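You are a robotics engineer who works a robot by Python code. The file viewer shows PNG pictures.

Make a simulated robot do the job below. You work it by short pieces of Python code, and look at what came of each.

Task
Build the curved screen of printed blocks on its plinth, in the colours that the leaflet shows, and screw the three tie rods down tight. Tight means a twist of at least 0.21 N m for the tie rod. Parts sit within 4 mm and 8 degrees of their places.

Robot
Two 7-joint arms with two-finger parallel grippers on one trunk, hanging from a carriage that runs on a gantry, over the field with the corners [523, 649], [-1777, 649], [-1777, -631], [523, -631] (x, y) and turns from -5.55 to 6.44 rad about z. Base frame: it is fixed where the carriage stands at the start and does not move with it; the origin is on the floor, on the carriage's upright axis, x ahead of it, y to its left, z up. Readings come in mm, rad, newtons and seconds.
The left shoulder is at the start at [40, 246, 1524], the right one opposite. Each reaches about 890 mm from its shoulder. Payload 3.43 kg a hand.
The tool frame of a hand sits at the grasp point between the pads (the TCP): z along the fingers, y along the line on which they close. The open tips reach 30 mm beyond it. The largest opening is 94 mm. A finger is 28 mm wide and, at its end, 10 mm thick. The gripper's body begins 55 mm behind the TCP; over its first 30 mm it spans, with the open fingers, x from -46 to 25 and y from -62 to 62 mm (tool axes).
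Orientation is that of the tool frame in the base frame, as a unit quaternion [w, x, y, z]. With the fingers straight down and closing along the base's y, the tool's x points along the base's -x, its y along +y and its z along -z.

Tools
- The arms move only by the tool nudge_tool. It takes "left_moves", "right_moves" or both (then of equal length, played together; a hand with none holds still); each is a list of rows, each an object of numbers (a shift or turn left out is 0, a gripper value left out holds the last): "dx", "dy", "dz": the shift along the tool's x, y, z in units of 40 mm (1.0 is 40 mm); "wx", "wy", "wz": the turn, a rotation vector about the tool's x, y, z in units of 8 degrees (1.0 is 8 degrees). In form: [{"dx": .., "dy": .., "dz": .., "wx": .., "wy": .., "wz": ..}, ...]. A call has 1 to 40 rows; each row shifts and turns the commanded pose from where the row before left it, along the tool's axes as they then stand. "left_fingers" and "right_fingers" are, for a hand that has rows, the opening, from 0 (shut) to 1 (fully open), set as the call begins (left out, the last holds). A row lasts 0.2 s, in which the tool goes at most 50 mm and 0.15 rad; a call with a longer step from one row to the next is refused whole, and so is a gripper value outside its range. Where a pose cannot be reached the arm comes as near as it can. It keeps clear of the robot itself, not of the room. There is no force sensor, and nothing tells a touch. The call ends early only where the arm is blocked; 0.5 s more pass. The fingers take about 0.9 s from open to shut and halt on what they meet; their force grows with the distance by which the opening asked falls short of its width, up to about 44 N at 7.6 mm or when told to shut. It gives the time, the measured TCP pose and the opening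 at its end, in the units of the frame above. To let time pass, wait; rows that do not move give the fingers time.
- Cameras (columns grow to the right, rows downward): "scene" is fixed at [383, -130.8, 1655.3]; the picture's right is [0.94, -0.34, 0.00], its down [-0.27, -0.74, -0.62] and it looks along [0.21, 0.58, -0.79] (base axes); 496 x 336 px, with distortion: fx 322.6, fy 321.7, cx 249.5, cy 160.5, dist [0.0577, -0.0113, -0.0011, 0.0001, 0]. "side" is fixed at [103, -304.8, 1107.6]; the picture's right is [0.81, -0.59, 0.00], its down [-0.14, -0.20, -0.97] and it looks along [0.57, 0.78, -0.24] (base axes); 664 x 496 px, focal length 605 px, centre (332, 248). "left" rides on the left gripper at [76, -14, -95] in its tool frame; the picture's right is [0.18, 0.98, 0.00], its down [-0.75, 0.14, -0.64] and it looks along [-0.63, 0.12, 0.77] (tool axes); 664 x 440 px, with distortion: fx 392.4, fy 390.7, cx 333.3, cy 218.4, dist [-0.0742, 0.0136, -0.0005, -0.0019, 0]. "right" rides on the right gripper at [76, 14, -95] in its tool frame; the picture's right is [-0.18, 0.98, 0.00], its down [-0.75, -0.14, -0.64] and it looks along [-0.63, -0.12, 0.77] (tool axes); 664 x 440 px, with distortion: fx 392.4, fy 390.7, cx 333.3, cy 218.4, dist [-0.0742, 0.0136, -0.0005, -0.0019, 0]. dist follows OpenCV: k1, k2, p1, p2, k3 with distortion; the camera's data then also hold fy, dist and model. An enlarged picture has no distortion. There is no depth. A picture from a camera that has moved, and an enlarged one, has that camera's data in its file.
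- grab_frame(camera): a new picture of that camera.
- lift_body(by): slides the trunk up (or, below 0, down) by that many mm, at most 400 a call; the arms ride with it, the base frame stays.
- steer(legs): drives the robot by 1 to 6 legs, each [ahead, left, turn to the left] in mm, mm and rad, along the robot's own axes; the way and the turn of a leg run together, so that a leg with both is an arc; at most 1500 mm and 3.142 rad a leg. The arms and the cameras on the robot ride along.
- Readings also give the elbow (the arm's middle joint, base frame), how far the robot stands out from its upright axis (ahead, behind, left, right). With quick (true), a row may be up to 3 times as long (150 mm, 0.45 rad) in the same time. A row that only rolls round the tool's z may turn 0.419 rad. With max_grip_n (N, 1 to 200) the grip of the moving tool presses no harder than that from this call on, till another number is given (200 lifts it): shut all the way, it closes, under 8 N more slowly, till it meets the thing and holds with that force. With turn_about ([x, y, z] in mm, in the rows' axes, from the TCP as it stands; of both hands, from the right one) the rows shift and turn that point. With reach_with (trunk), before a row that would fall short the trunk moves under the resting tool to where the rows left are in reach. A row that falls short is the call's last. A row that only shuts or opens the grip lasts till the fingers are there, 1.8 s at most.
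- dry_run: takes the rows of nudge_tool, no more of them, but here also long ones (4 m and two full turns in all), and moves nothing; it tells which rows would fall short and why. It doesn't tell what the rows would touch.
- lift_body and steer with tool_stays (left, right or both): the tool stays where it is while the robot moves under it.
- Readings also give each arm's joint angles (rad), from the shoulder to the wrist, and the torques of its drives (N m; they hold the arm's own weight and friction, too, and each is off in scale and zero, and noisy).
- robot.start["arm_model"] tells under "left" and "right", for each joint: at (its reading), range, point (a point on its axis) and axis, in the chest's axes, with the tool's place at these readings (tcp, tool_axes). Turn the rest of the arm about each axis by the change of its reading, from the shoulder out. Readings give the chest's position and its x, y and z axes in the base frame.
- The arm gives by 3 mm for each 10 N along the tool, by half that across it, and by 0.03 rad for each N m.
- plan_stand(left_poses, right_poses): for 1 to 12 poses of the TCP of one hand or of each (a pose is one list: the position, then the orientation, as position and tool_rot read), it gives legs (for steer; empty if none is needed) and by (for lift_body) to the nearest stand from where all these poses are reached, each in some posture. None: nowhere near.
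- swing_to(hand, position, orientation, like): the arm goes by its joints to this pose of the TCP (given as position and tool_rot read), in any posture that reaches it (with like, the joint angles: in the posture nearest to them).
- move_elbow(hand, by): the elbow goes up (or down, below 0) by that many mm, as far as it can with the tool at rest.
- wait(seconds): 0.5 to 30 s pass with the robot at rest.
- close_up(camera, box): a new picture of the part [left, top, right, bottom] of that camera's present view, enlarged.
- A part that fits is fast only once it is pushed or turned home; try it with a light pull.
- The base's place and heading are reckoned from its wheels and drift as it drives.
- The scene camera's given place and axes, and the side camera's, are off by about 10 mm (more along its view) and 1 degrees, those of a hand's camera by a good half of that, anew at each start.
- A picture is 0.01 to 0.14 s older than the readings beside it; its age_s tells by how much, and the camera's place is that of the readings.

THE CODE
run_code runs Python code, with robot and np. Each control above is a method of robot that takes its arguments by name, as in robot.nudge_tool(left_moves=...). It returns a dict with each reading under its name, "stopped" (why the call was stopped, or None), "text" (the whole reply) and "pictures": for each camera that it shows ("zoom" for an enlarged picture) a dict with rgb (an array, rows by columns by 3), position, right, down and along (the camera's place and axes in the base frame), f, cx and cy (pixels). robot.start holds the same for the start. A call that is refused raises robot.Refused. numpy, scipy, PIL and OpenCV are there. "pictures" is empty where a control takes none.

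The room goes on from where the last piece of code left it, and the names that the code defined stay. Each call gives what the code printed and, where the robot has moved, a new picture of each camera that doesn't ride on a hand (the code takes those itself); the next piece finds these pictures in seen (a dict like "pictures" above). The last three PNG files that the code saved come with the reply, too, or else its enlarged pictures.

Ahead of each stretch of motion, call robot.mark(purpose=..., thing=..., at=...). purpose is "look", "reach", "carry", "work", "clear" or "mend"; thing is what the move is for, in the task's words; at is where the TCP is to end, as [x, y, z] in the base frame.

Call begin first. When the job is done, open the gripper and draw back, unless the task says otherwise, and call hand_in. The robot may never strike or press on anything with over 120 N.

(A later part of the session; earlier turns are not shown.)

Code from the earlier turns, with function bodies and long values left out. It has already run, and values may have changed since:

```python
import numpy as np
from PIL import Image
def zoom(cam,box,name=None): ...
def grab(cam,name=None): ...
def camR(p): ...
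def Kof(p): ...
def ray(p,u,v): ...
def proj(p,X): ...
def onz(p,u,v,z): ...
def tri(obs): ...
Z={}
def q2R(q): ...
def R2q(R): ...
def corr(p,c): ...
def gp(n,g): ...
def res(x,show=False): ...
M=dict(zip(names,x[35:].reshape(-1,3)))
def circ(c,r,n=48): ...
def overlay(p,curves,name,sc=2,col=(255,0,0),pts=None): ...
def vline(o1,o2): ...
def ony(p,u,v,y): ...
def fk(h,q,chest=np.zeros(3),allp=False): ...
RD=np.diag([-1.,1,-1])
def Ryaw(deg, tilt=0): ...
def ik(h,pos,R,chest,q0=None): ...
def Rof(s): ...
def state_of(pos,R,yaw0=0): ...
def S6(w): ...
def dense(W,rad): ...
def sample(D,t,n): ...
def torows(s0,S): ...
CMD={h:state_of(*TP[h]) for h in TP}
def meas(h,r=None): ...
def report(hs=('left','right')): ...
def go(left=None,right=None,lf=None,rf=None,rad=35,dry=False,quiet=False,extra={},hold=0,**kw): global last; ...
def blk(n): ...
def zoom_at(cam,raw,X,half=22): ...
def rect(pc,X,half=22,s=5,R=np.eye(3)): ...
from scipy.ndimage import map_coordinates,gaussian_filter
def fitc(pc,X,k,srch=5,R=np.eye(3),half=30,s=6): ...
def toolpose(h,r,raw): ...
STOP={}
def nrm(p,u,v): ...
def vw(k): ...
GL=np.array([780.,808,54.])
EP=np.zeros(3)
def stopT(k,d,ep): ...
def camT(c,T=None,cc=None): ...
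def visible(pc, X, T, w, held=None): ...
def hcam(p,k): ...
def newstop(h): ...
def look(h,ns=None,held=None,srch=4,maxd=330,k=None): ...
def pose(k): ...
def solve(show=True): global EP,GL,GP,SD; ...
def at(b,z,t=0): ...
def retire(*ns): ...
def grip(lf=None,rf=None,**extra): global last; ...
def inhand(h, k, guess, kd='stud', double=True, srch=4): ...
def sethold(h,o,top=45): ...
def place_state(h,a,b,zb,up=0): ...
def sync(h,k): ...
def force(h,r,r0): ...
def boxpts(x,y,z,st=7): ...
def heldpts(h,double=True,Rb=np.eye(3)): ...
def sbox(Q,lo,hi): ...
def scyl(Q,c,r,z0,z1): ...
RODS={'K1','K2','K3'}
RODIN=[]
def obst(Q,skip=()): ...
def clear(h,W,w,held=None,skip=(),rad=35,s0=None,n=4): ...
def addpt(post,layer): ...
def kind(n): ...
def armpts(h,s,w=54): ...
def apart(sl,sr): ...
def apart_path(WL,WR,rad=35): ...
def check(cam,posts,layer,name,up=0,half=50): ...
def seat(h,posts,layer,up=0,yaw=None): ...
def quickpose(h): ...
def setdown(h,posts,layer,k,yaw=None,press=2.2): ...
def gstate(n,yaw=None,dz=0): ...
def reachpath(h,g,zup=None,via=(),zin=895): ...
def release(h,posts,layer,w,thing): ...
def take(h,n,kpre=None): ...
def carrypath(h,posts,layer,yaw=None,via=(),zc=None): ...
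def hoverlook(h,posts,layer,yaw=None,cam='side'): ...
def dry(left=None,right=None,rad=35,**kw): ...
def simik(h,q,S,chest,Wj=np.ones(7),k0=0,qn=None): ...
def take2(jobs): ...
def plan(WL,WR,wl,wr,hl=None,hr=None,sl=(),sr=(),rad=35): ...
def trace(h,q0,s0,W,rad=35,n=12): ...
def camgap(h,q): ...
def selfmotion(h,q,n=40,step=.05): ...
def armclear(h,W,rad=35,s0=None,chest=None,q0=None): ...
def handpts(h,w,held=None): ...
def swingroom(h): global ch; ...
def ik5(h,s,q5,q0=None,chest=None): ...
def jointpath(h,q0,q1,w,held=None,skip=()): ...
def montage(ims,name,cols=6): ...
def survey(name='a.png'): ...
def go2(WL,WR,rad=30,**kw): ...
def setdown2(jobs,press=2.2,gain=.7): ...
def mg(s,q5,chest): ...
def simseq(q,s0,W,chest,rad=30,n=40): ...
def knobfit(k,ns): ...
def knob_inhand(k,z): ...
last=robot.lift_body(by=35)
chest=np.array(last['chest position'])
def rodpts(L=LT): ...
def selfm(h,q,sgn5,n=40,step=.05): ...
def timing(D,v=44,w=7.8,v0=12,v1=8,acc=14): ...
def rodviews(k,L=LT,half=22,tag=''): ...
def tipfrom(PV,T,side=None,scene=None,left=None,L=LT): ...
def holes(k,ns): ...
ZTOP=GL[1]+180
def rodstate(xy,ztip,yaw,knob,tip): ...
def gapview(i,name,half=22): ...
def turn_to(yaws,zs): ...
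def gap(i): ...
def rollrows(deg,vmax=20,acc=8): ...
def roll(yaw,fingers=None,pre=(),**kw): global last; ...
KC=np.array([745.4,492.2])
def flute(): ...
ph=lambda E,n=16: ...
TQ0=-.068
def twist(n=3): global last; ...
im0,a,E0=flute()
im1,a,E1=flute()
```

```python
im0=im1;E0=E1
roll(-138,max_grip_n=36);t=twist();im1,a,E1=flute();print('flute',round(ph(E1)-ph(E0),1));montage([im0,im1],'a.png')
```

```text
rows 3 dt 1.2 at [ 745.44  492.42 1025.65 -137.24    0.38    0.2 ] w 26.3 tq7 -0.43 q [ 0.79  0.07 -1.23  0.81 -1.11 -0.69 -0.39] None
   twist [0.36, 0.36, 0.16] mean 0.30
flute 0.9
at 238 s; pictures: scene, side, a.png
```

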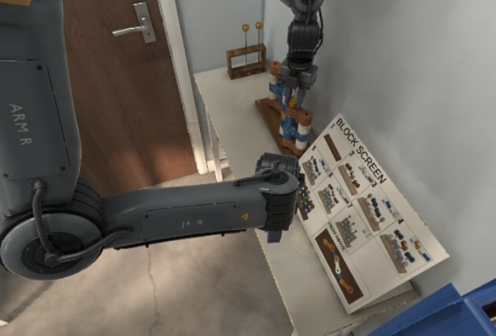

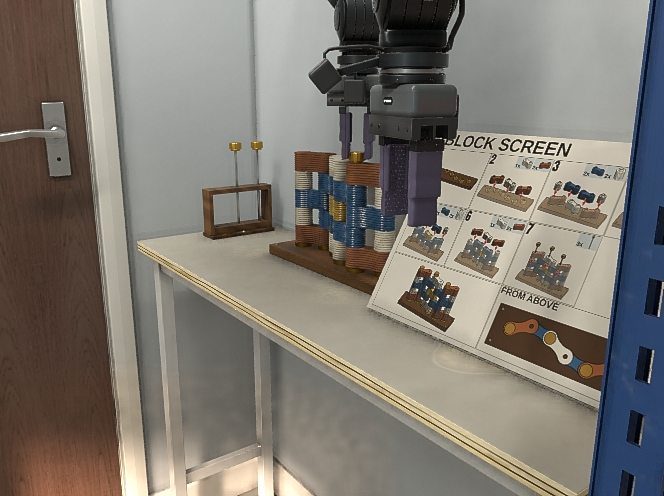

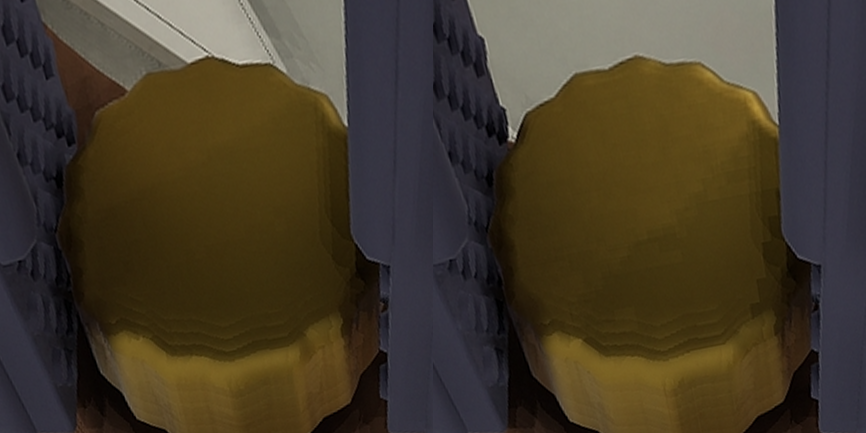

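```python
RODIN.append(5);c=CMD['left'];k=M['K2'];P3=M['P3']
for yaw in(60,90):
    W=[np.r_[c[:2],1052,c[3:]],[725,700,1058,-40],[k[0],k[1]-25,1052,yaw-5],[k[0],k[1],1034,yaw]]
    q,t=simseq(last['left_joint angles'],c,W,chest,rad=25,n=60);print(yaw,t,q.round(2));clear('left',W,42,None,['K2',5],rad=25)
    s=np.r_[k[:2],1008,yaw,0,0];q,t=simseq(q,S6(W[-1]),[s],chest);print('  down',t)
    W=[np.r_[k[:2],1134,yaw],[k[0]-5,k[1]-70,1140,yaw],[765,790,1218,90],[P3[0],P3[1]+20,1220,95],np.r_[P3[:2],1214,95]]
    q,t=simseq(q,s,W,chest,rad=[10,30,30,10],n=60);print('  carry',t,q.round(2))
    q,t=simseq(q,S6(W[-1]),[np.r_[P3[:2],1026,115]],chest);print('  insert',t,q.round(2))
    q,t=simseq(q,np.r_[P3[:2],1026,115,0,0],[np.r_[P3[:2],1026,-125]],chest,n=60);print('  turn',t,q.round(2))
for y in(100,110,115,120,125,-110,-120,-125,-130,-135):
    s=np.r_[P3[:2]+[1,0],1025,y,0,0];Q=s[:3]+handpts('left',41)@Rof(s).T;print(y,(872-Q[:,0].max()).round(),end='; ')
```

```text
60 q2 0.08 q4 0.73 q5 -1.34/-1.06 q6 -0.93 q7 1.92 cg 56 elbowy 883 w5x 770 [ 0.47  0.58 -0.16  0.73 -1.06 -0.89  1.87]
 clear left post6 9@0.00, post4 15@0.00, K3 15@1.00, post3 35@0.22
  down q2 0.55 q4 0.61 q5 -1.06/-0.95 q6 -0.89 q7 1.86 cg 97 elbowy 882 w5x 712
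  carry q2 0.18 q4 0.63 q5 -2.10/-0.96 q6 -1.08 q7 4.08 cg 97 elbowy 899 w5x 831 [ 0.78  0.18 -0.57  1.2  -2.03 -1.    4.08]
  insert q2 0.17 q4 0.86 q5 -2.02/-1.05 q6 -1.13 q7 4.07 cg 97 elbowy 746 w5x 830 [ 0.59  0.17 -0.67  0.86 -1.05 -1.01  3.5 ]
  turn q2 0.17 q4 0.83 q5 -1.11/-0.94 q6 -1.00 q7 3.48 cg 93 elbowy 753 w5x 796 [ 1.11  0.21 -1.93  0.91 -0.94 -0.1   0.15]
90 q2 0.08 q4 0.76 q5 -1.35/-1.02 q6 -1.04 q7 2.32 cg 56 elbowy 873 w5x 770 [ 0.43  0.53 -0.01  0.76 -1.02 -1.    2.28]
 clear left post6 9@0.00, post4 15@0.00, K3 16@1.00, post3 35@0.20
  down q2 0.52 q4 0.64 q5 -1.02/-0.90 q6 -1.00 q7 2.28 cg 108 elbowy 872 w5x 704
  carry q2 0.13 q4 0.66 q5 -2.21/-0.92 q6 -1.25 q7 4.10 cg 93 elbowy 878 w5x 834 [ 0.77  0.13 -0.49  1.16 -2.1  -1.08  4.1 ]
  insert q2 0.12 q4 0.88 q5 -2.09/-1.01 q6 -1.24 q7 4.09 cg 93 elbowy 739 w5x 834 [ 0.56  0.16 -0.6   0.88 -1.01 -1.07  3.43]
  turn q2 0.16 q4 0.83 q5 -1.11/-0.97 q6 -1.06 q7 3.41 cg 90 elbowy 753 w5x 796 [ 1.08  0.22 -1.86  0.9  -0.97 -0.15  0.1 ]
100 31.0; 110 18.0; 115 11.0; 120 4.0; 125 -2.0; -110 32.0; -120 29.0; -125 21.0; -130 14.0; -135 8.0;
at 238 s; pictures: none, as the robot has not moved
```

```python
for y0 in(60,90,110):
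    q,t=simseq(last['left_joint angles'],c,[np.r_[c[:3],y0,0,0]],chest,n=60);s0=np.r_[c[:3],y0,0,0];yaw=90
    W=[np.r_[c[:2],1050,y0],[735,720,1056,(y0+yaw)/2],[k[0],k[1]-25,1050,yaw],[k[0],k[1],1034,yaw]]
    q,t=simseq(q,s0,W,chest,rad=25,n=60);print(y0,t,q.round(2))
    s=np.r_[k[:2],1008,yaw,0,0];q,t=simseq(q,S6(W[-1]),[s],chest);print('  down',t)
    W=[np.r_[k[:2],1134,yaw],[k[0]-5,k[1]-70,1140,yaw],[765,790,1218,90],[P3[0],P3[1]+20,1220,90],np.r_[P3[:2],1214,90]]
    q,t=simseq(q,s,W,chest,rad=[10,30,30,10],n=60);print('  carry',t,q.round(2))
    q,t=simseq(q,S6(W[-1]),[np.r_[P3[:2],1026,110]],chest);print('  insert',t,q.round(2))
    q,t=simseq(q,np.r_[P3[:2],1026,110,0,0],[np.r_[P3[:2],1026,-128]],chest,n=60);print('  turn',t,q.round(2))
```

```text
60 q2 -0.09 q4 0.98 q5 -0.43/-0.27 q6 -1.53 q7 1.77 cg 59 elbowy 800 w5x 687 [ 0.32  0.26  0.44  0.98 -0.4  -1.36  1.47]
  down q2 0.26 q4 0.85 q5 -0.40/-0.37 q6 -1.36 q7 1.47 cg 61 elbowy 806 w5x 680
  carry q2 -0.16 q4 0.87 q5 -0.50/-0.37 q6 -1.97 q7 2.05 cg 43 elbowy 805 w5x 716 [ 0.29 -0.16 -0.07  1.61 -0.39 -1.93  2.05]
  insert q2 -0.16 q4 1.09 q5 -0.39/-0.18 q6 -1.93 q7 2.33 cg 60 elbowy 681 w5x 716 [ 0.3  -0.04 -0.23  1.09 -0.18 -1.39  2.33]
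  turn q2 -0.04 q4 0.83 q5 -1.11/-0.20 q6 -1.39 q7 2.32 cg 57 elbowy 752 w5x 794 [ 0.81  0.24 -1.2   0.83 -1.11 -0.61 -0.36]
90 q2 -0.13 q4 0.99 q5 -0.37/-0.01 q6 -1.53 q7 2.04 cg 57 elbowy 797 w5x 678 [ 0.32  0.25  0.45  0.99 -0.37 -1.36  1.43]
  down q2 0.25 q4 0.86 q5 -0.37/-0.33 q6 -1.36 q7 1.43 cg 59 elbowy 803 w5x 680
  carry q2 -0.15 q4 0.88 q5 -0.45/-0.33 q6 -1.97 q7 2.01 cg 41 elbowy 802 w5x 715 [ 0.29 -0.15 -0.09  1.61 -0.33 -1.93  2.01]
  insert q2 -0.14 q4 1.09 q5 -0.33/-0.14 q6 -1.92 q7 2.29 cg 59 elbowy 679 w5x 715 [ 0.3  -0.05 -0.23  1.09 -0.14 -1.39  2.29]
  turn q2 -0.04 q4 0.83 q5 -1.11/-0.15 q6 -1.39 q7 2.28 cg 55 elbowy 752 w5x 794 [ 0.8   0.24 -1.17  0.83 -1.11 -0.63 -0.38]
110 q2 -0.16 q4 0.99 q5 -0.35/0.16 q6 -1.53 q7 2.22 cg 57 elbowy 795 w5x 678 [ 0.32  0.24  0.45  0.99 -0.35 -1.37  1.41]
  down q2 0.24 q4 0.86 q5 -0.34/-0.31 q6 -1.37 q7 1.41 cg 58 elbowy 802 w5x 680
  carry q2 -0.14 q4 0.88 q5 -0.42/-0.30 q6 -1.96 q7 1.99 cg 40 elbowy 801 w5x 714 [ 0.29 -0.14 -0.1   1.61 -0.3  -1.93  1.99]
  insert q2 -0.14 q4 1.09 q5 -0.30/-0.11 q6 -1.92 q7 2.26 cg 58 elbowy 678 w5x 714 [ 0.3  -0.05 -0.23  1.09 -0.11 -1.39  2.26]
  turn q2 -0.05 q4 0.83 q5 -1.11/-0.13 q6 -1.39 q7 2.25 cg 54 elbowy 752 w5x 794 [ 0.8   0.23 -1.16  0.83 -1.11 -0.64 -0.39]
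at 238 s; pictures: none, as the robot has not moved
```

```python
def leave_and_go(y0,W,rad=25,w=42):
    global last
    c=CMD['left'].copy();s0=np.r_[c[:3],y0,0,0];D=dense([s0]+W,rad);t=timing(D);n=int(np.ceil(t[-1]))
    rows=[{'dx':0}]+rollrows(y0-c[3])+torows(s0,sample(D,t,n))+[{'dx':0}];print(len(rows),'rows',robot.dry_run(left_moves=rows)['text'])
    q,_=simseq(last['left_joint angles'],c,[s0],chest,n=60);q,_=simseq(q,s0,W,chest,rad=rad,n=60)
    return rows,q
W=[np.r_[c[:2],1050,60],[735,720,1056,75],[k[0],k[1]-25,1050,90],[k[0],k[1],1034,90]]
clear('left',W,42,None,['K2',5],rad=25,s0=np.r_[c[:3],60,0,0]);rows,q=leave_and_go(60,W)
robot.mark(purpose='reach',thing='second tie rod',at=list(np.r_[k[:2],1008]))
last=robot.nudge_tool(left_moves=rows,left_fingers=42/94,max_grip_n=200);CMD['left']=S6(W[-1]);report(['left']);print(q.round(2),last['left_joint angles'])
kl=newstop('left');o,ims=knobfit(kl,['K2','K3']);print(pose(kl));montage(ims,'c.png');gapview(5,'a.png');print(gap(5))
```

```text
clear left post6 10@0.00, K3 16@1.00, post4 22@0.00, post3 33@0.25
28 rows every row is in reach
  left at [ 756.4   945.8  1033.5    89.76   -0.16    0.  ] err [ 2.1  -0.37 -0.5  -0.24 -0.16  0.  ] w 41.4 tq [14.92  8.49  1.76  9.45 -0.1   0.02 -0.04]
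  t 245.2 chest [274.7, 455.0, 1625.1] stopped None
[ 0.32  0.26  0.44  0.98 -0.4  -1.36  1.47] [0.332, 0.26, 0.436, 0.956, -0.408, -1.351, 1.464]
K2 [ 0.65 -0.15  0.  ] 4.2
K3 [ 0.6 -0.2  0. ] 3.6
[ 757.45  945.93 1033.32   89.76   -0.14   -0.01]
-0.1
at 245 s; pictures: scene, side, c.png, a.png
```

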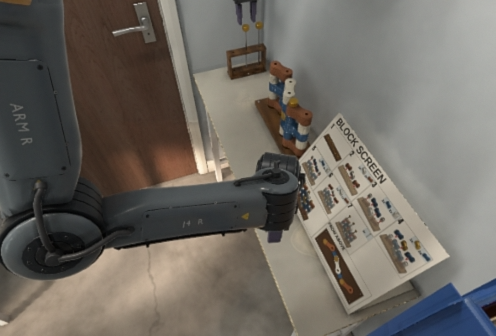

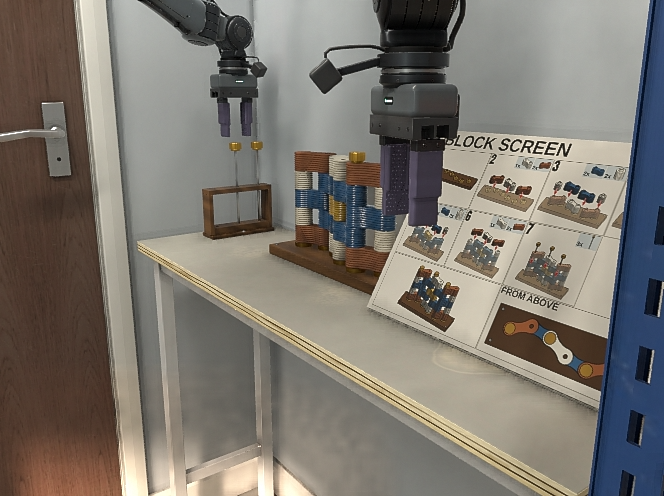

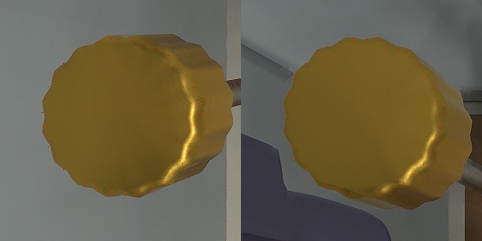

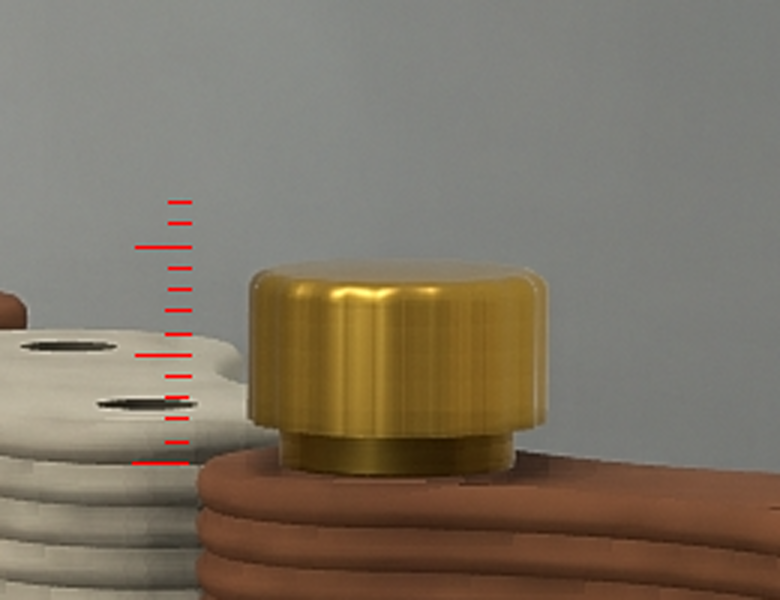

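```python
PH5=(ph(E1)-137.24)%22.5;print('flute phase of knob 5 before letting go',PH5)
sync('left',kl);k=o['K2'];g=np.r_[k[0],k[1],k[2]+17.3,90,0,0]
go2([g+[0,0,14,0,0,0],g],None,rad=5,v=12,v0=8,v1=5)
RODS.discard('K2');grip(lf=0)
kl=newstop('left');print(pose(kl))
knob,v=knob_inhand(kl,pose(kl)[2]-k[2]);montage([v],'c.png');Image.fromarray(Z[kl]['rgb']).save('a.png');LT=knob[2]+201.1
sync('left',kl);c=CMD['left']
W1=[np.r_[c[:2],1136,90],[c[0]-8,c[1]-70,1138,90],[722,720,1145,90],[728,630,1165,90]]
print(simseq(last['left_joint angles'],c,W1,chest,rad=[10,30,30])[1]);clear('left',W1[1:],27,rodpts(LT),s0=S6(W1[0]),rad=30);print(dry(W1,rad=[10,30,30]))
```

```text
flute phase of knob 5 before letting go 2.4252517420530353
3 rows
  left at [ 752.9   944.8  1008.3    90.32    0.4     0.08] err [-2.05 -1.22  0.25  0.32  0.4   0.08] w 41.4 tq [15.49  8.96  1.6   9.19 -0.01  0.08 -0.09]
  t 246.3 chest [274.7, 455.1, 1625.1] stopped None
  posture left [0.34, 0.28, 0.39, 0.87, -0.36, -1.26, 1.45] off the prediction by 0.02
  left at [ 753.1   944.7  1008.8    90.32    0.4     0.08] err [-1.85 -1.32  0.75  0.32  0.4   0.08] w 26.8 tq [14.64  8.25  1.47  8.61 -0.14  0.01 -0.08]
  t 247.4 chest [274.7, 455.0, 1625.1] stopped None
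[ 752.91  945.25 1008.76   90.32    0.38    0.12]
 knob in hand [-0.2   0.1  18.01] 2.6
q2 -0.11 q4 0.89 q5 -0.50/-0.37 q6 -1.85 q7 1.99 cg 45 elbowy 804 w5x 679
 clear left rack 26@0.00, post1 27@0.68, K3 38@0.00, post3 45@1.00
True
at 247 s; pictures: scene, side, c.png, a.png
```

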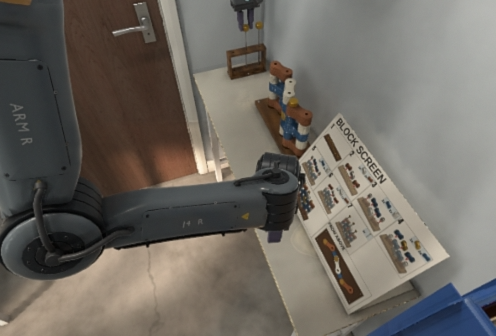

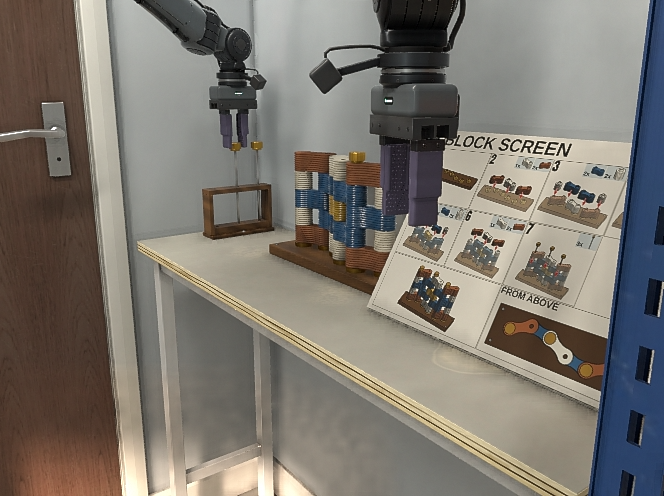

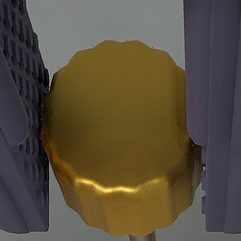

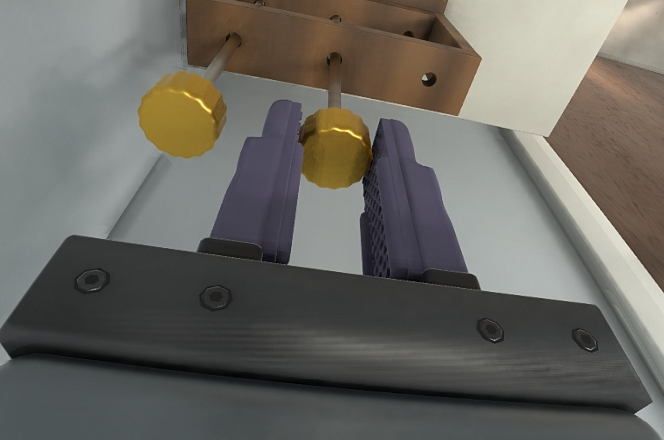

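```python
W1[0]=np.r_[c[0]+.5,c[1]-1,1136,c[3:]]
robot.mark(purpose='carry',thing='second tie rod, to post 3',at=list(np.r_[P3[:2],1030]))
go2(W1,None,rad=[10,30,30],hold=1)
kl=newstop('left');print(pose(kl));Image.fromarray(Z[kl]['rgb']).save('a.png');PV,T=rodviews(kl,LT);o=holes(kl,['TC3_5','TC2_5','TC1_5']);print(swingroom('left'))
```

```text
15 rows
  left at [ 727.6   631.1  1168.3    89.84   -0.41   -0.08] err [-0.4   1.1   3.3  -0.16 -0.41 -0.08] w 26.8 tq [12.59 -3.37 -0.63  9.78 -0.03 -0.02 -0.07]
  t 250.9 chest [274.6, 455.1, 1624.4] stopped None
  posture left [0.1, -0.13, 0.01, 1.73, -0.46, -1.86, 2.0] off the prediction by 0.06
[ 728.23  630.99 1167.89   89.78   -0.44   -0.1 ]
side tip expected at [330.4 258.9] (496, 664, 3)
scene tip expected at [247.2 166.9] (331, 496, 3)
left tip expected at [327.2 165.3] (441, 664, 3)
  TC2_5 [ 1.35 -0.35  0.  ] 6.6
  TC1_5 [ 1.4 -0.3  0. ] 5.9
 swing room left elbow y 594.0 766.0 wrist x max 685.0 z min 1323.0
True
at 251 s; pictures: scene, side, a.png, b.png, c.png
```

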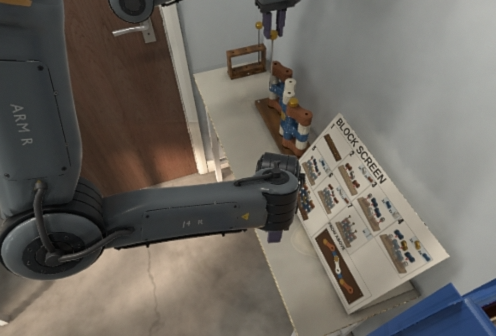

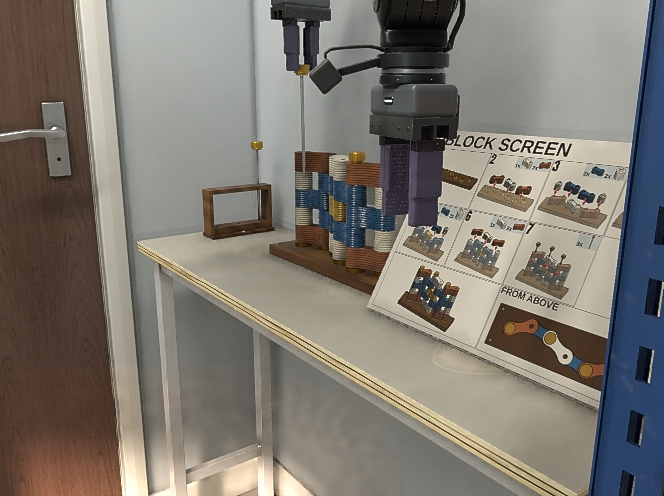

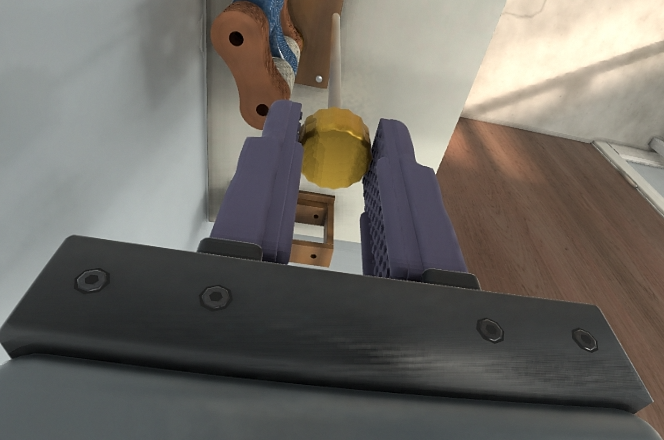

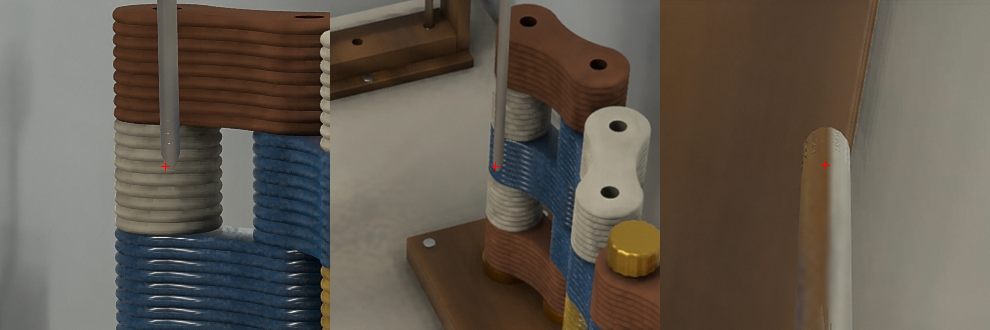

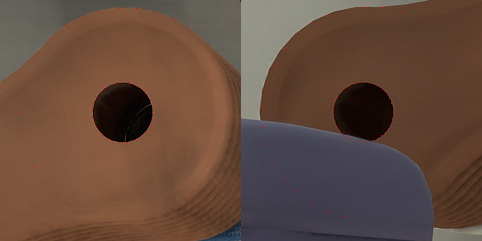

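```python
tip=tipfrom(PV,T,(170,168),(168,167),(166,150),LT);sync('left',kl)
h5=P3[:2]+[.9,.4];hv=rodstate(h5,ZTOP+7,90,knob,tip);print(hv)
W2=[np.r_[742,612,hv[2]+2,hv[3:]],np.r_[hv[:2],hv[2]+2,hv[3:]],hv];c=CMD['left']
print(simseq(last['left_joint angles'],c,W2,chest,rad=10)[1]);clear('left',W2,27,np.vstack([rodpts(LT),tip]),rad=10)
if dry(W2,rad=10):
    go2(W2,None,rad=10,v=25,hold=1)
    kl=newstop('left');print(pose(kl)-hv);Image.fromarray(Z[kl]['rgb']).save('a.png');PV,T=rodviews(kl,LT)
```

```text
tip by the hand camera [  2.86  -0.44 214.11]
  residual px [-1.7  1.3]
  residual px [ 0.2 -1.9]
[ 782.63  592.39 1215.63   90.      0.87   -0.15]
q2 -0.16 q4 1.60 q5 -0.45/-0.42 q6 -1.98 q7 2.07 cg 57 elbowy 657 w5x 719
 clear left post3 7@1.00, wall 29@1.00, post2 30@0.79, post4 37@1.00
6 rows
  left at [ 782.2   593.7  1215.8    90.      0.97   -0.32] err [-0.43  1.31  0.17 -0.    0.1  -0.17] w 26.8 tq [16.87 -4.04 -0.49  8.92 -0.07 -0.08 -0.07]
  t 252.7 chest [274.7, 455.0, 1624.5] stopped None
  posture left [0.3, -0.15, -0.08, 1.6, -0.39, -1.94, 2.06] off the prediction by 0.03
[ 0.42  0.69 -0.29  0.09  0.13 -0.2 ]
side tip expected at [332.6 258.1] (496, 664, 3)
scene tip expected at [247.9 171. ] (331, 496, 3)
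left tip expected at [327.2 162.2] (441, 664, 3)
at 253 s; pictures: scene, side, a.png, b.png
```

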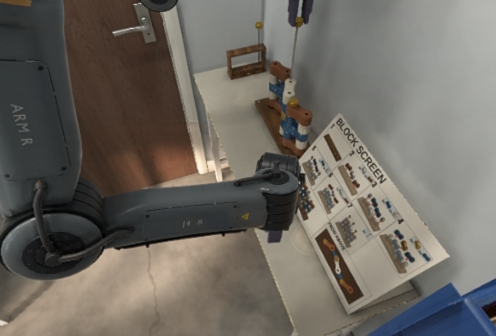

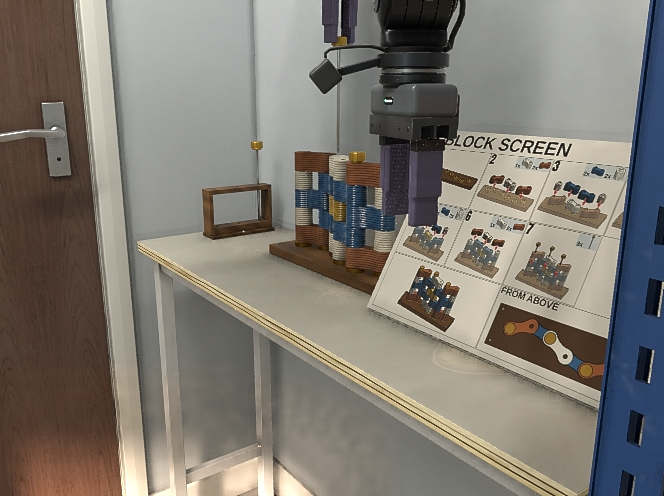

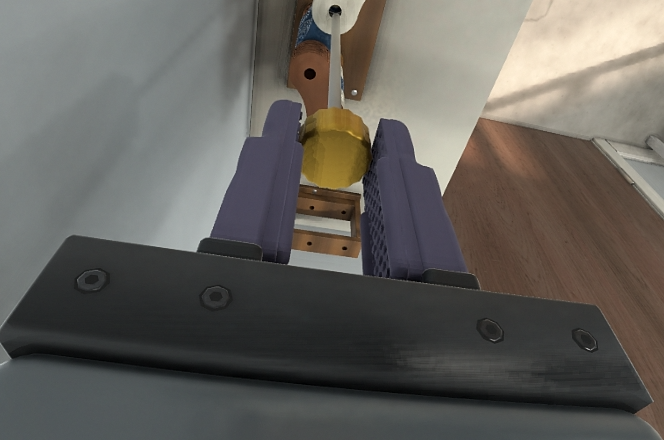

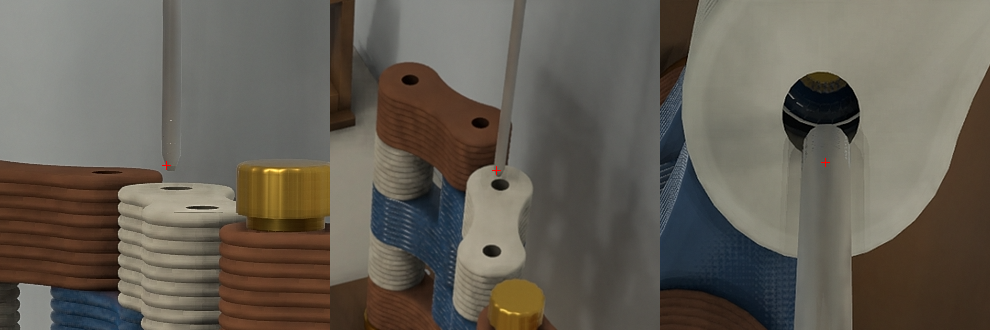

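```python
r0=last;ha=h5+[.5,-1.4];hb=h5+[.1,-.8]
W3=[rodstate(ha,ZTOP+1,90,knob,tip),rodstate(ha,ZTOP-15,90,knob,tip),rodstate(hb,GL[1]+14,108,knob,tip)]
print(simseq(last['left_joint angles'],CMD['left'],W3,chest,rad=3)[1])
if dry(W3,rad=3):
    go2(W3,None,rad=3,v=22,v0=5,v1=6,acc=5)
    F_=force('left',last,r0);kl=newstop('left');print('F',F_,pose(kl)-W3[-1]);o,v=knob_inhand(kl,knob[2])
    if F_[2]<7 and abs(o[0]-knob[0])<.6:
        r0=last;robot.mark(purpose='work',thing='second tie rod, screwed down',at=list(np.r_[P3[:2],1024]))
        h5=hb;zt=GL[1]-3.2;go([rodstate(h5,zt,108,knob,tip)],v=5,v0=5,v1=3,quiet=True);print('F',force('left',last,r0),quickpose('left')[0]-CMD['left'],gap(3))
gapview(3,'a.png');
```

```text
q2 -0.15 q4 1.14 q5 -0.39/-0.21 q6 -1.93 q7 2.33 cg 60 elbowy 682 w5x 718
12 rows
  left at [ 781.7   592.1  1041.8   108.23    0.99   -0.01] err [-1.17  0.44 -0.83  0.23  0.11  0.15] w 26.8 tq [16.86 -3.02  0.98  9.27 -0.02 -0.11 -0.01]
  t 255.6 chest [274.7, 455.0, 1624.9] stopped None
  posture left [0.3, -0.03, -0.24, 1.13, -0.25, -1.44, 2.37] off the prediction by 0.04
F [ 0.37 -2.06 -1.06] [-0.17  0.85 -1.73  0.18  0.1   0.1 ]
 knob in hand [-0.15  0.1  18.01] 2.4
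F [-6.46  0.63 14.25] [-0.06  0.87  3.64  0.21  0.12 -0.01] 4.05
at 257 s; pictures: scene, side, a.png
```

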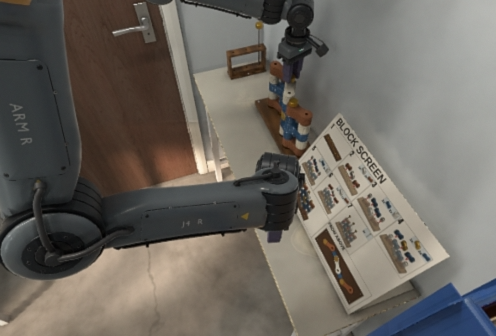

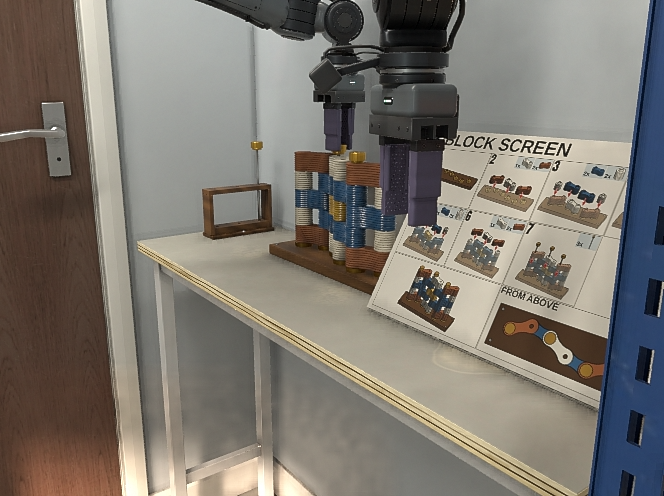

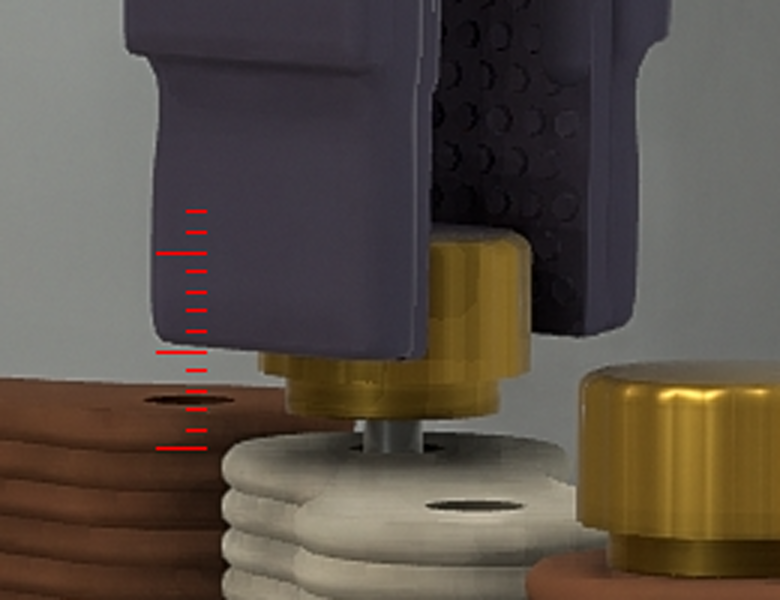

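```python
ys=[60,12,-36,-82,-127]
go([rodstate(h5,zt+.6-.13*i,y,knob,tip) for i,y in enumerate(ys)],rad=0.01,v0=30,v1=25,w=8.2);g1=gap(3);print(g1,last['left_joint angles'])
kl=newstop('left');o,v=knob_inhand(kl,knob[2]);T=stopT(kl,np.zeros(6),EP);KC=T[0]+T[1]@o;print(KC,P3)
if g1<3.6:
    KC=h5+[0,.3];s=np.r_[KC,ZTOP+34.2,-127,0,0];pre=torows(CMD['left'],[s]);print(CMD['left'],s);CMD['left']=s.copy()
    roll(110,41,pre);print(gap(3));kl=newstop('left');o,v=knob_inhand(kl,pose(kl)[2]-ZTOP-17-g1)
gapview(3,'a.png');
```

```text
Traceback (most recent call last):
  File "code125", line 3, in <module>
    go([rodstate(h5,zt+.6-.13*i,y,knob,tip) for i,y in enumerate(ys)],rad=0.01,v0=30,v1=25,w=8.2);g1=gap(3);print(g1,last['left_joint angles'])
    ~~^^^^^^^^^^^^^^^^^^^^^^^^^^^^^^^^^^^^^^^^^^^^^^^^^^^^^^^^^^^^^^^^^^^^^^^^^^^^^^^^^^^^^^^^^^^
  File "code15", line 52, in go
    last=robot.nudge_tool(**args,**extra)
Refused: the rows must be a list of 1 to 40 entries
at 257 s; pictures: none, as the robot has not moved
```

```python
def first_stroke(y1,z1):
    global last
    y0=CMD['left'][3];z0=(CMD['left'][:3]+Rof(CMD['left'])@tip)[2];n=int(np.ceil(abs(y1-y0)/8.3))
    S=[rodstate(h5,z0+(z1-z0)*t,y0+(y1-y0)*t,knob,tip) for t in np.linspace(0,1,n+1)[1:]]
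    last=robot.nudge_tool(left_moves=torows(CMD['left'],S));CMD['left']=S[-1];report(['left']);print(last['left_joint angles'])
    if last['stopped']:raise RuntimeError(last['stopped'])
first_stroke(-127,zt);g1=gap(3);print(g1)
kl=newstop('left');o,v=knob_inhand(kl,knob[2]);T=stopT(kl,np.zeros(6),EP);KC=T[0]+T[1]@o;print(KC,P3)
if g1<3.6:
    KC=h5+[0,.3];s=np.r_[KC,ZTOP+34.2,-127,0,0];pre=torows(CMD['left'],[s]);print(CMD['left'],s);CMD['left']=s.copy()
    roll(110,41,pre);print(gap(3));kl=newstop('left');o,v=knob_inhand(kl,pose(kl)[2]-ZTOP-17-g1)
gapview(3,'a.png');
```

```text
left at [ 782.1   592.7  1027.8  -126.77    0.67    0.21] err [-0.65  0.17  2.37  0.23 -0.21  0.36] w 26.8 tq [19.21  1.24  4.97  2.88  1.23 -0.37 -0.11]
  t 262.7 chest [274.6, 455.1, 1624.5] stopped None
[0.829, 0.237, -1.222, 0.822, -1.117, -0.574, -0.33]
3.35
 knob in hand [ 0.1   0.1  18.01] 2.2
[ 782.48  592.8  1010.18] [781.58 592.46 818.5 ]
[ 782.75  592.53 1025.43 -127.      0.87   -0.15] [ 782.58  592.36 1023.7  -127.      0.      0.  ]
 rows 16 dt 4.1 at [ 782.24  594.45 1023.7   110.46    0.22   -0.23] w 40.6 tq7 -0.07 q [ 0.32 -0.03 -0.23  1.06 -0.25 -1.38  2.4 ] None
3.5
 knob in hand [ 1.2   1.65 13.85] 3.2
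at 267 s; pictures: scene, side, a.png
```

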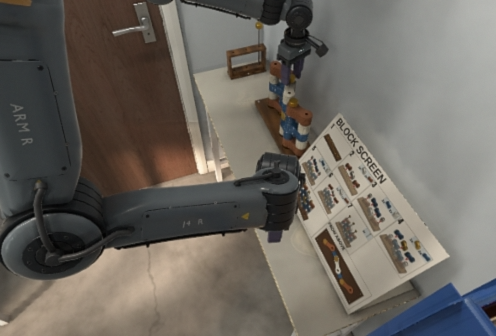

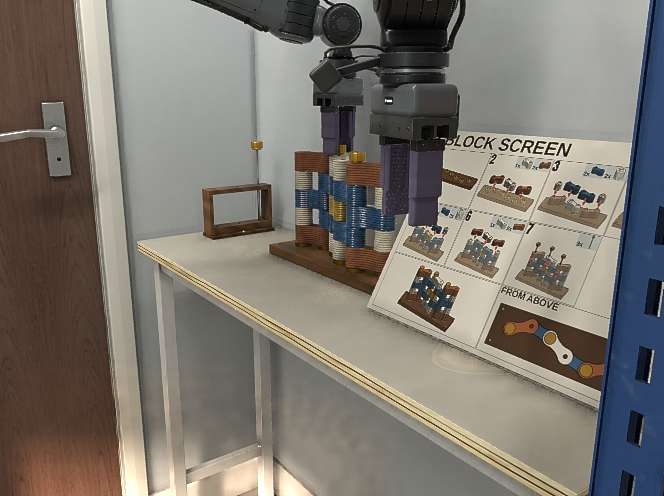

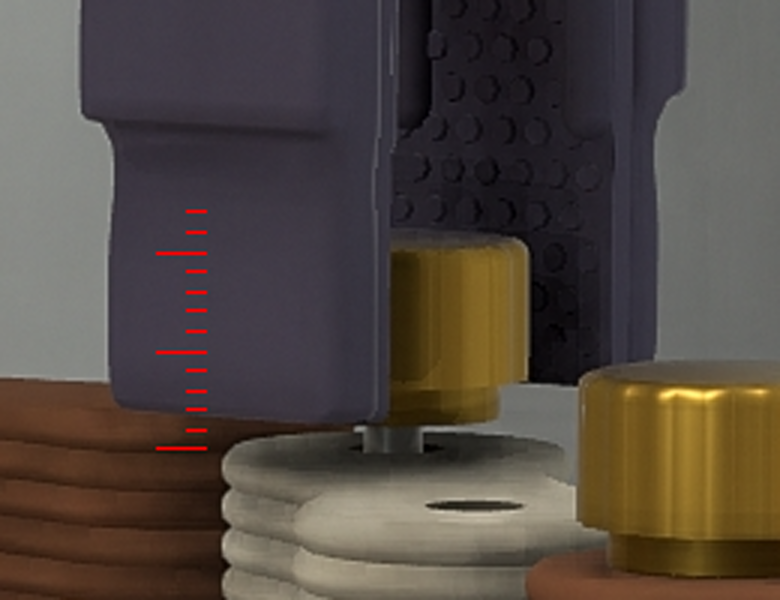

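```python
go([CMD['left']+[-.8,-1.1,.3,0,0,0]],quiet=True)
for i in range(4):
    roll(-128,0);g1=gap(3);print('gap',g1)
    if g1<.9 or abs(TQ0-last['left_joint torques'][6])>.17:break
    if i<3:roll(111,41);print('gap',gap(3))
gapview(3,'a.png');
```

```text
rows 15 dt 4.0 at [ 782.05  593.85 1022.7  -127.68   -0.09   -0.02] w 26.6 tq7 -0.06 q [ 0.83  0.23 -1.24  0.81 -1.09 -0.57 -0.35] None
gap 2.65
 rows 15 dt 3.8 at [ 781.86  592.51 1022.91  111.47    0.39   -0.12] w 41.6 tq7 -0.02 q [ 0.31 -0.03 -0.24  1.07 -0.24 -1.38  2.42] None
gap 2.75
 rows 15 dt 3.8 at [ 781.43  592.51 1022.15 -127.66    0.      0.02] w 26.6 tq7 -0.12 q [ 0.82  0.23 -1.24  0.81 -1.09 -0.58 -0.35] None
gap 1.95
 rows 15 dt 3.8 at [ 781.49  592.91 1023.67  111.34    0.28   -0.39] w 41.7 tq7 -0.11 q [ 0.32 -0.03 -0.24  1.06 -0.26 -1.38  2.43] None
gap 2.0
 rows 15 dt 3.8 at [ 782.62  592.76 1022.75 -127.8    -0.     -0.03] w 26.8 tq7 -0.04 q [ 0.84  0.23 -1.27  0.81 -1.09 -0.55 -0.33] None
gap 1.3
 rows 15 dt 4.0 at [ 782.81  592.78 1022.7   111.32    0.44   -0.11] w 40.6 tq7 -0.09 q [ 0.32 -0.02 -0.25  1.06 -0.27 -1.38  2.44] None
gap 1.35
 rows 15 dt 3.8 at [ 781.91  593.19 1022.49 -127.7     0.04    0.03] w 26.8 tq7 -0.11 q [ 0.84  0.24 -1.28  0.82 -1.09 -0.55 -0.33] None
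gap 0.65
at 294 s; pictures: scene, side, a.png
```

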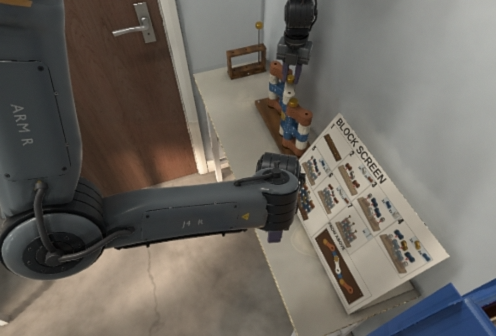

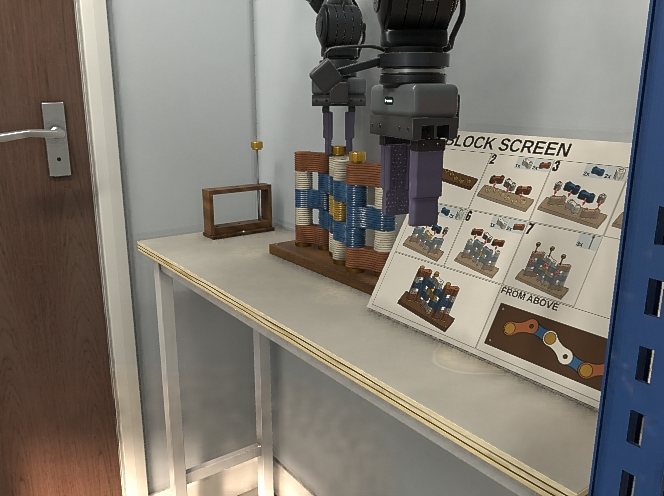

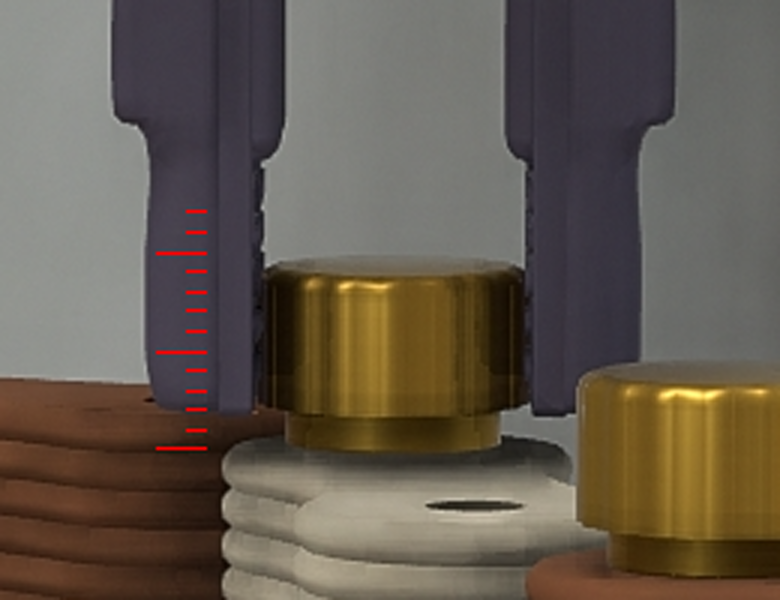

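```python
import inspect
robot.mark(purpose='work',thing='tie rod',at=CMD['left'][:3].tolist())
roll(111,41)
roll(-128,0,max_grip_n=30)
print('twist',TQ0-last['left_joint torques'][6],'gap',gap(3))
gapview(3,'a.png');
```

```text
rows 15 dt 3.8 at [ 782.15  590.66 1023.67  111.6     0.55   -0.12] w 40.5 tq7 -0.03 q [ 0.32 -0.03 -0.25  1.06 -0.24 -1.38  2.42] None
 rows 15 dt 4.1 at [ 782.14  592.35 1022.27 -127.73    0.      0.07] w 26.6 tq7 -0.04 q [ 0.85  0.24 -1.29  0.82 -1.09 -0.54 -0.32] None
twist -0.028000000000000004 gap 0.1
at 302 s; pictures: scene, side, a.png
```

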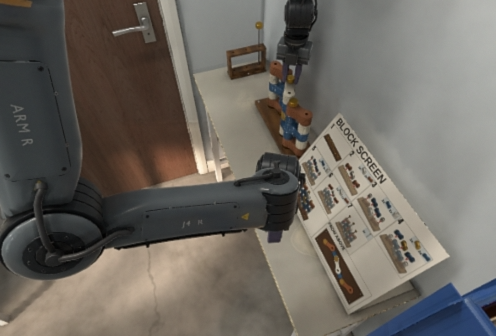

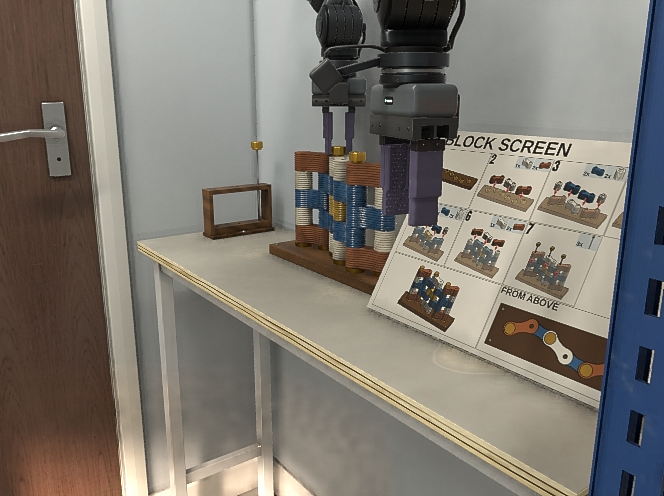

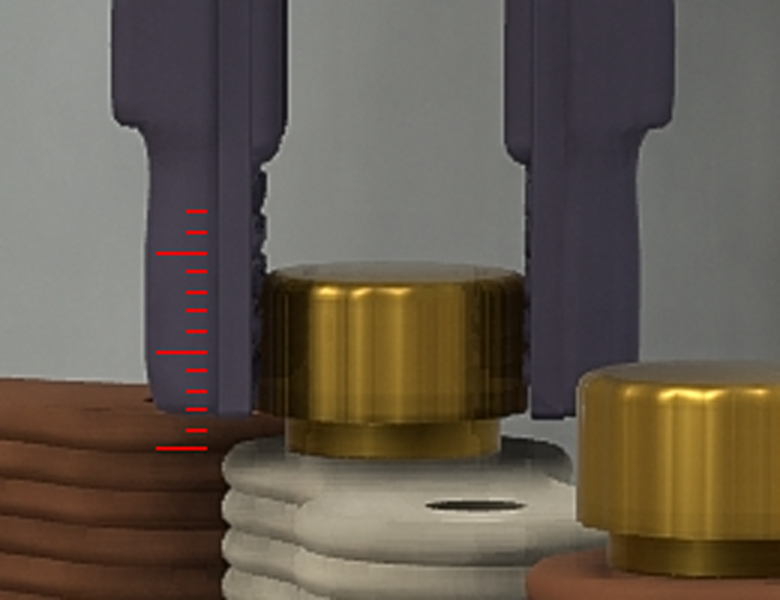

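```python
roll(111,41)
roll(21,0,max_grip_n=200)
print('twist',TQ0-last['left_joint torques'][6],'gap',gap(3))
```

```text
rows 15 dt 3.8 at [ 780.98  593.23 1023.67  111.39    0.05   -0.02] w 41.8 tq7 -0.04 q [ 0.31 -0.02 -0.24  1.07 -0.27 -1.37  2.44] None
 rows 8 dt 3.0 at [ 782.48  591.7  1023.09   21.39    0.21   -0.24] w 26.5 tq7 -0.18 q [ 0.51  0.13 -0.5   0.9  -0.93 -1.15  1.65] None
twist 0.11199999999999999 gap -0.05
at 309 s; pictures: scene, side, 764_zoom.png
```

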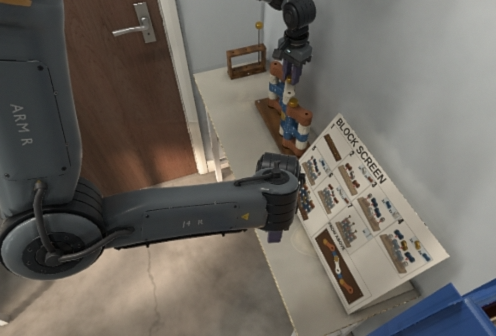

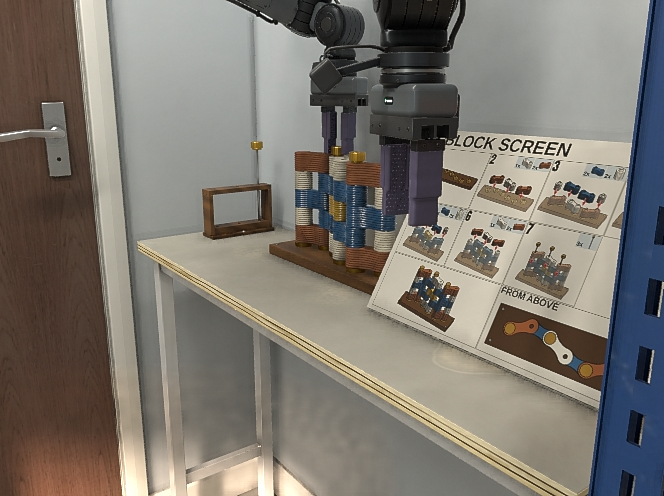

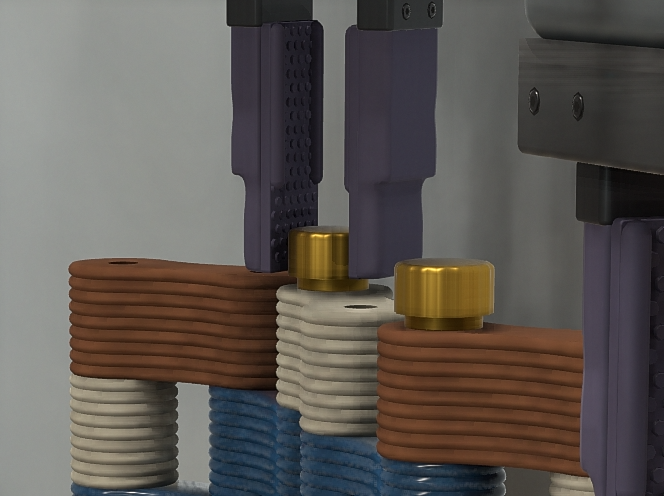

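```python
im0,a,E0=flute();print('ph0',ph(E0))
roll(-4)
print('twist',TQ0-last['left_joint torques'][6])
im1,a,E1=flute();print('ph1',ph(E1))
Image.fromarray(np.hstack([im0,im1])).save('a.png')
```

```text
ph0 1.5000837045710684
 rows 3 dt 1.0 at [ 781.48  592.16 1023.55   -3.28    0.02   -0.1 ] w 26.6 tq7 -0.35 q [ 0.57  0.16 -0.62  0.87 -1.01 -1.05  1.36] None
twist 0.282
ph1 1.3241129699069163
at 310 s; pictures: scene, side, a.png
```

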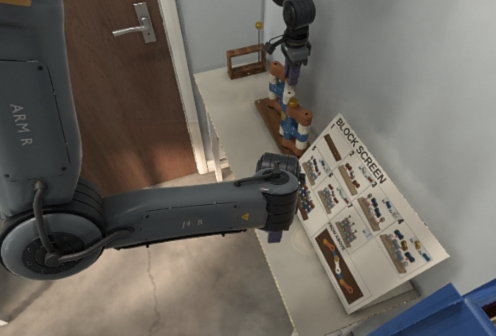

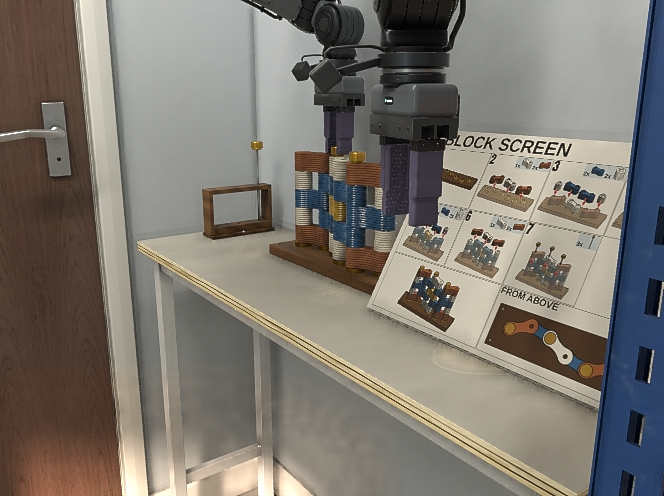

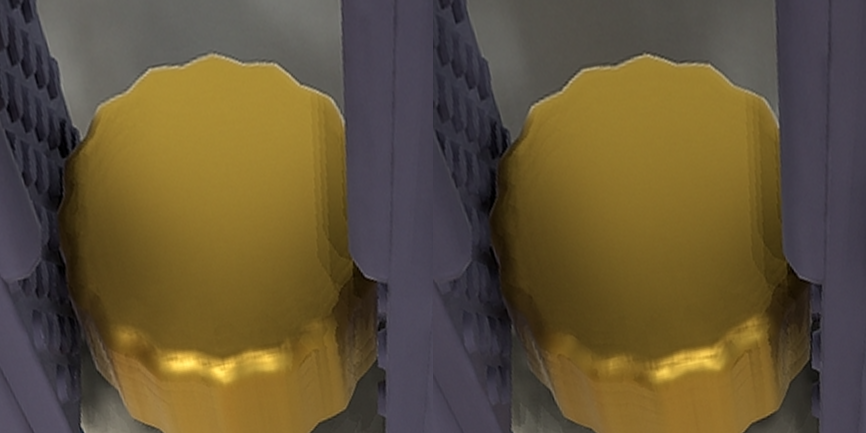

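```python
roll(-16)
print('twist',TQ0-last['left_joint torques'][6])
im2,a,E2=flute();print('ph2',ph(E2))
print(gap(3))
```

```text
rows 2 dt 0.8 at [ 781.64  593.14 1023.09  -14.78    0.06   -0.06] w 26.6 tq7 -0.59 q [ 0.59  0.17 -0.68  0.86 -1.03 -1.    1.23] None
twist 0.522
ph2 -10.462593176012197
-0.15
at 311 s; pictures: scene, side, 776_zoom.png, 777_zoom.png
```

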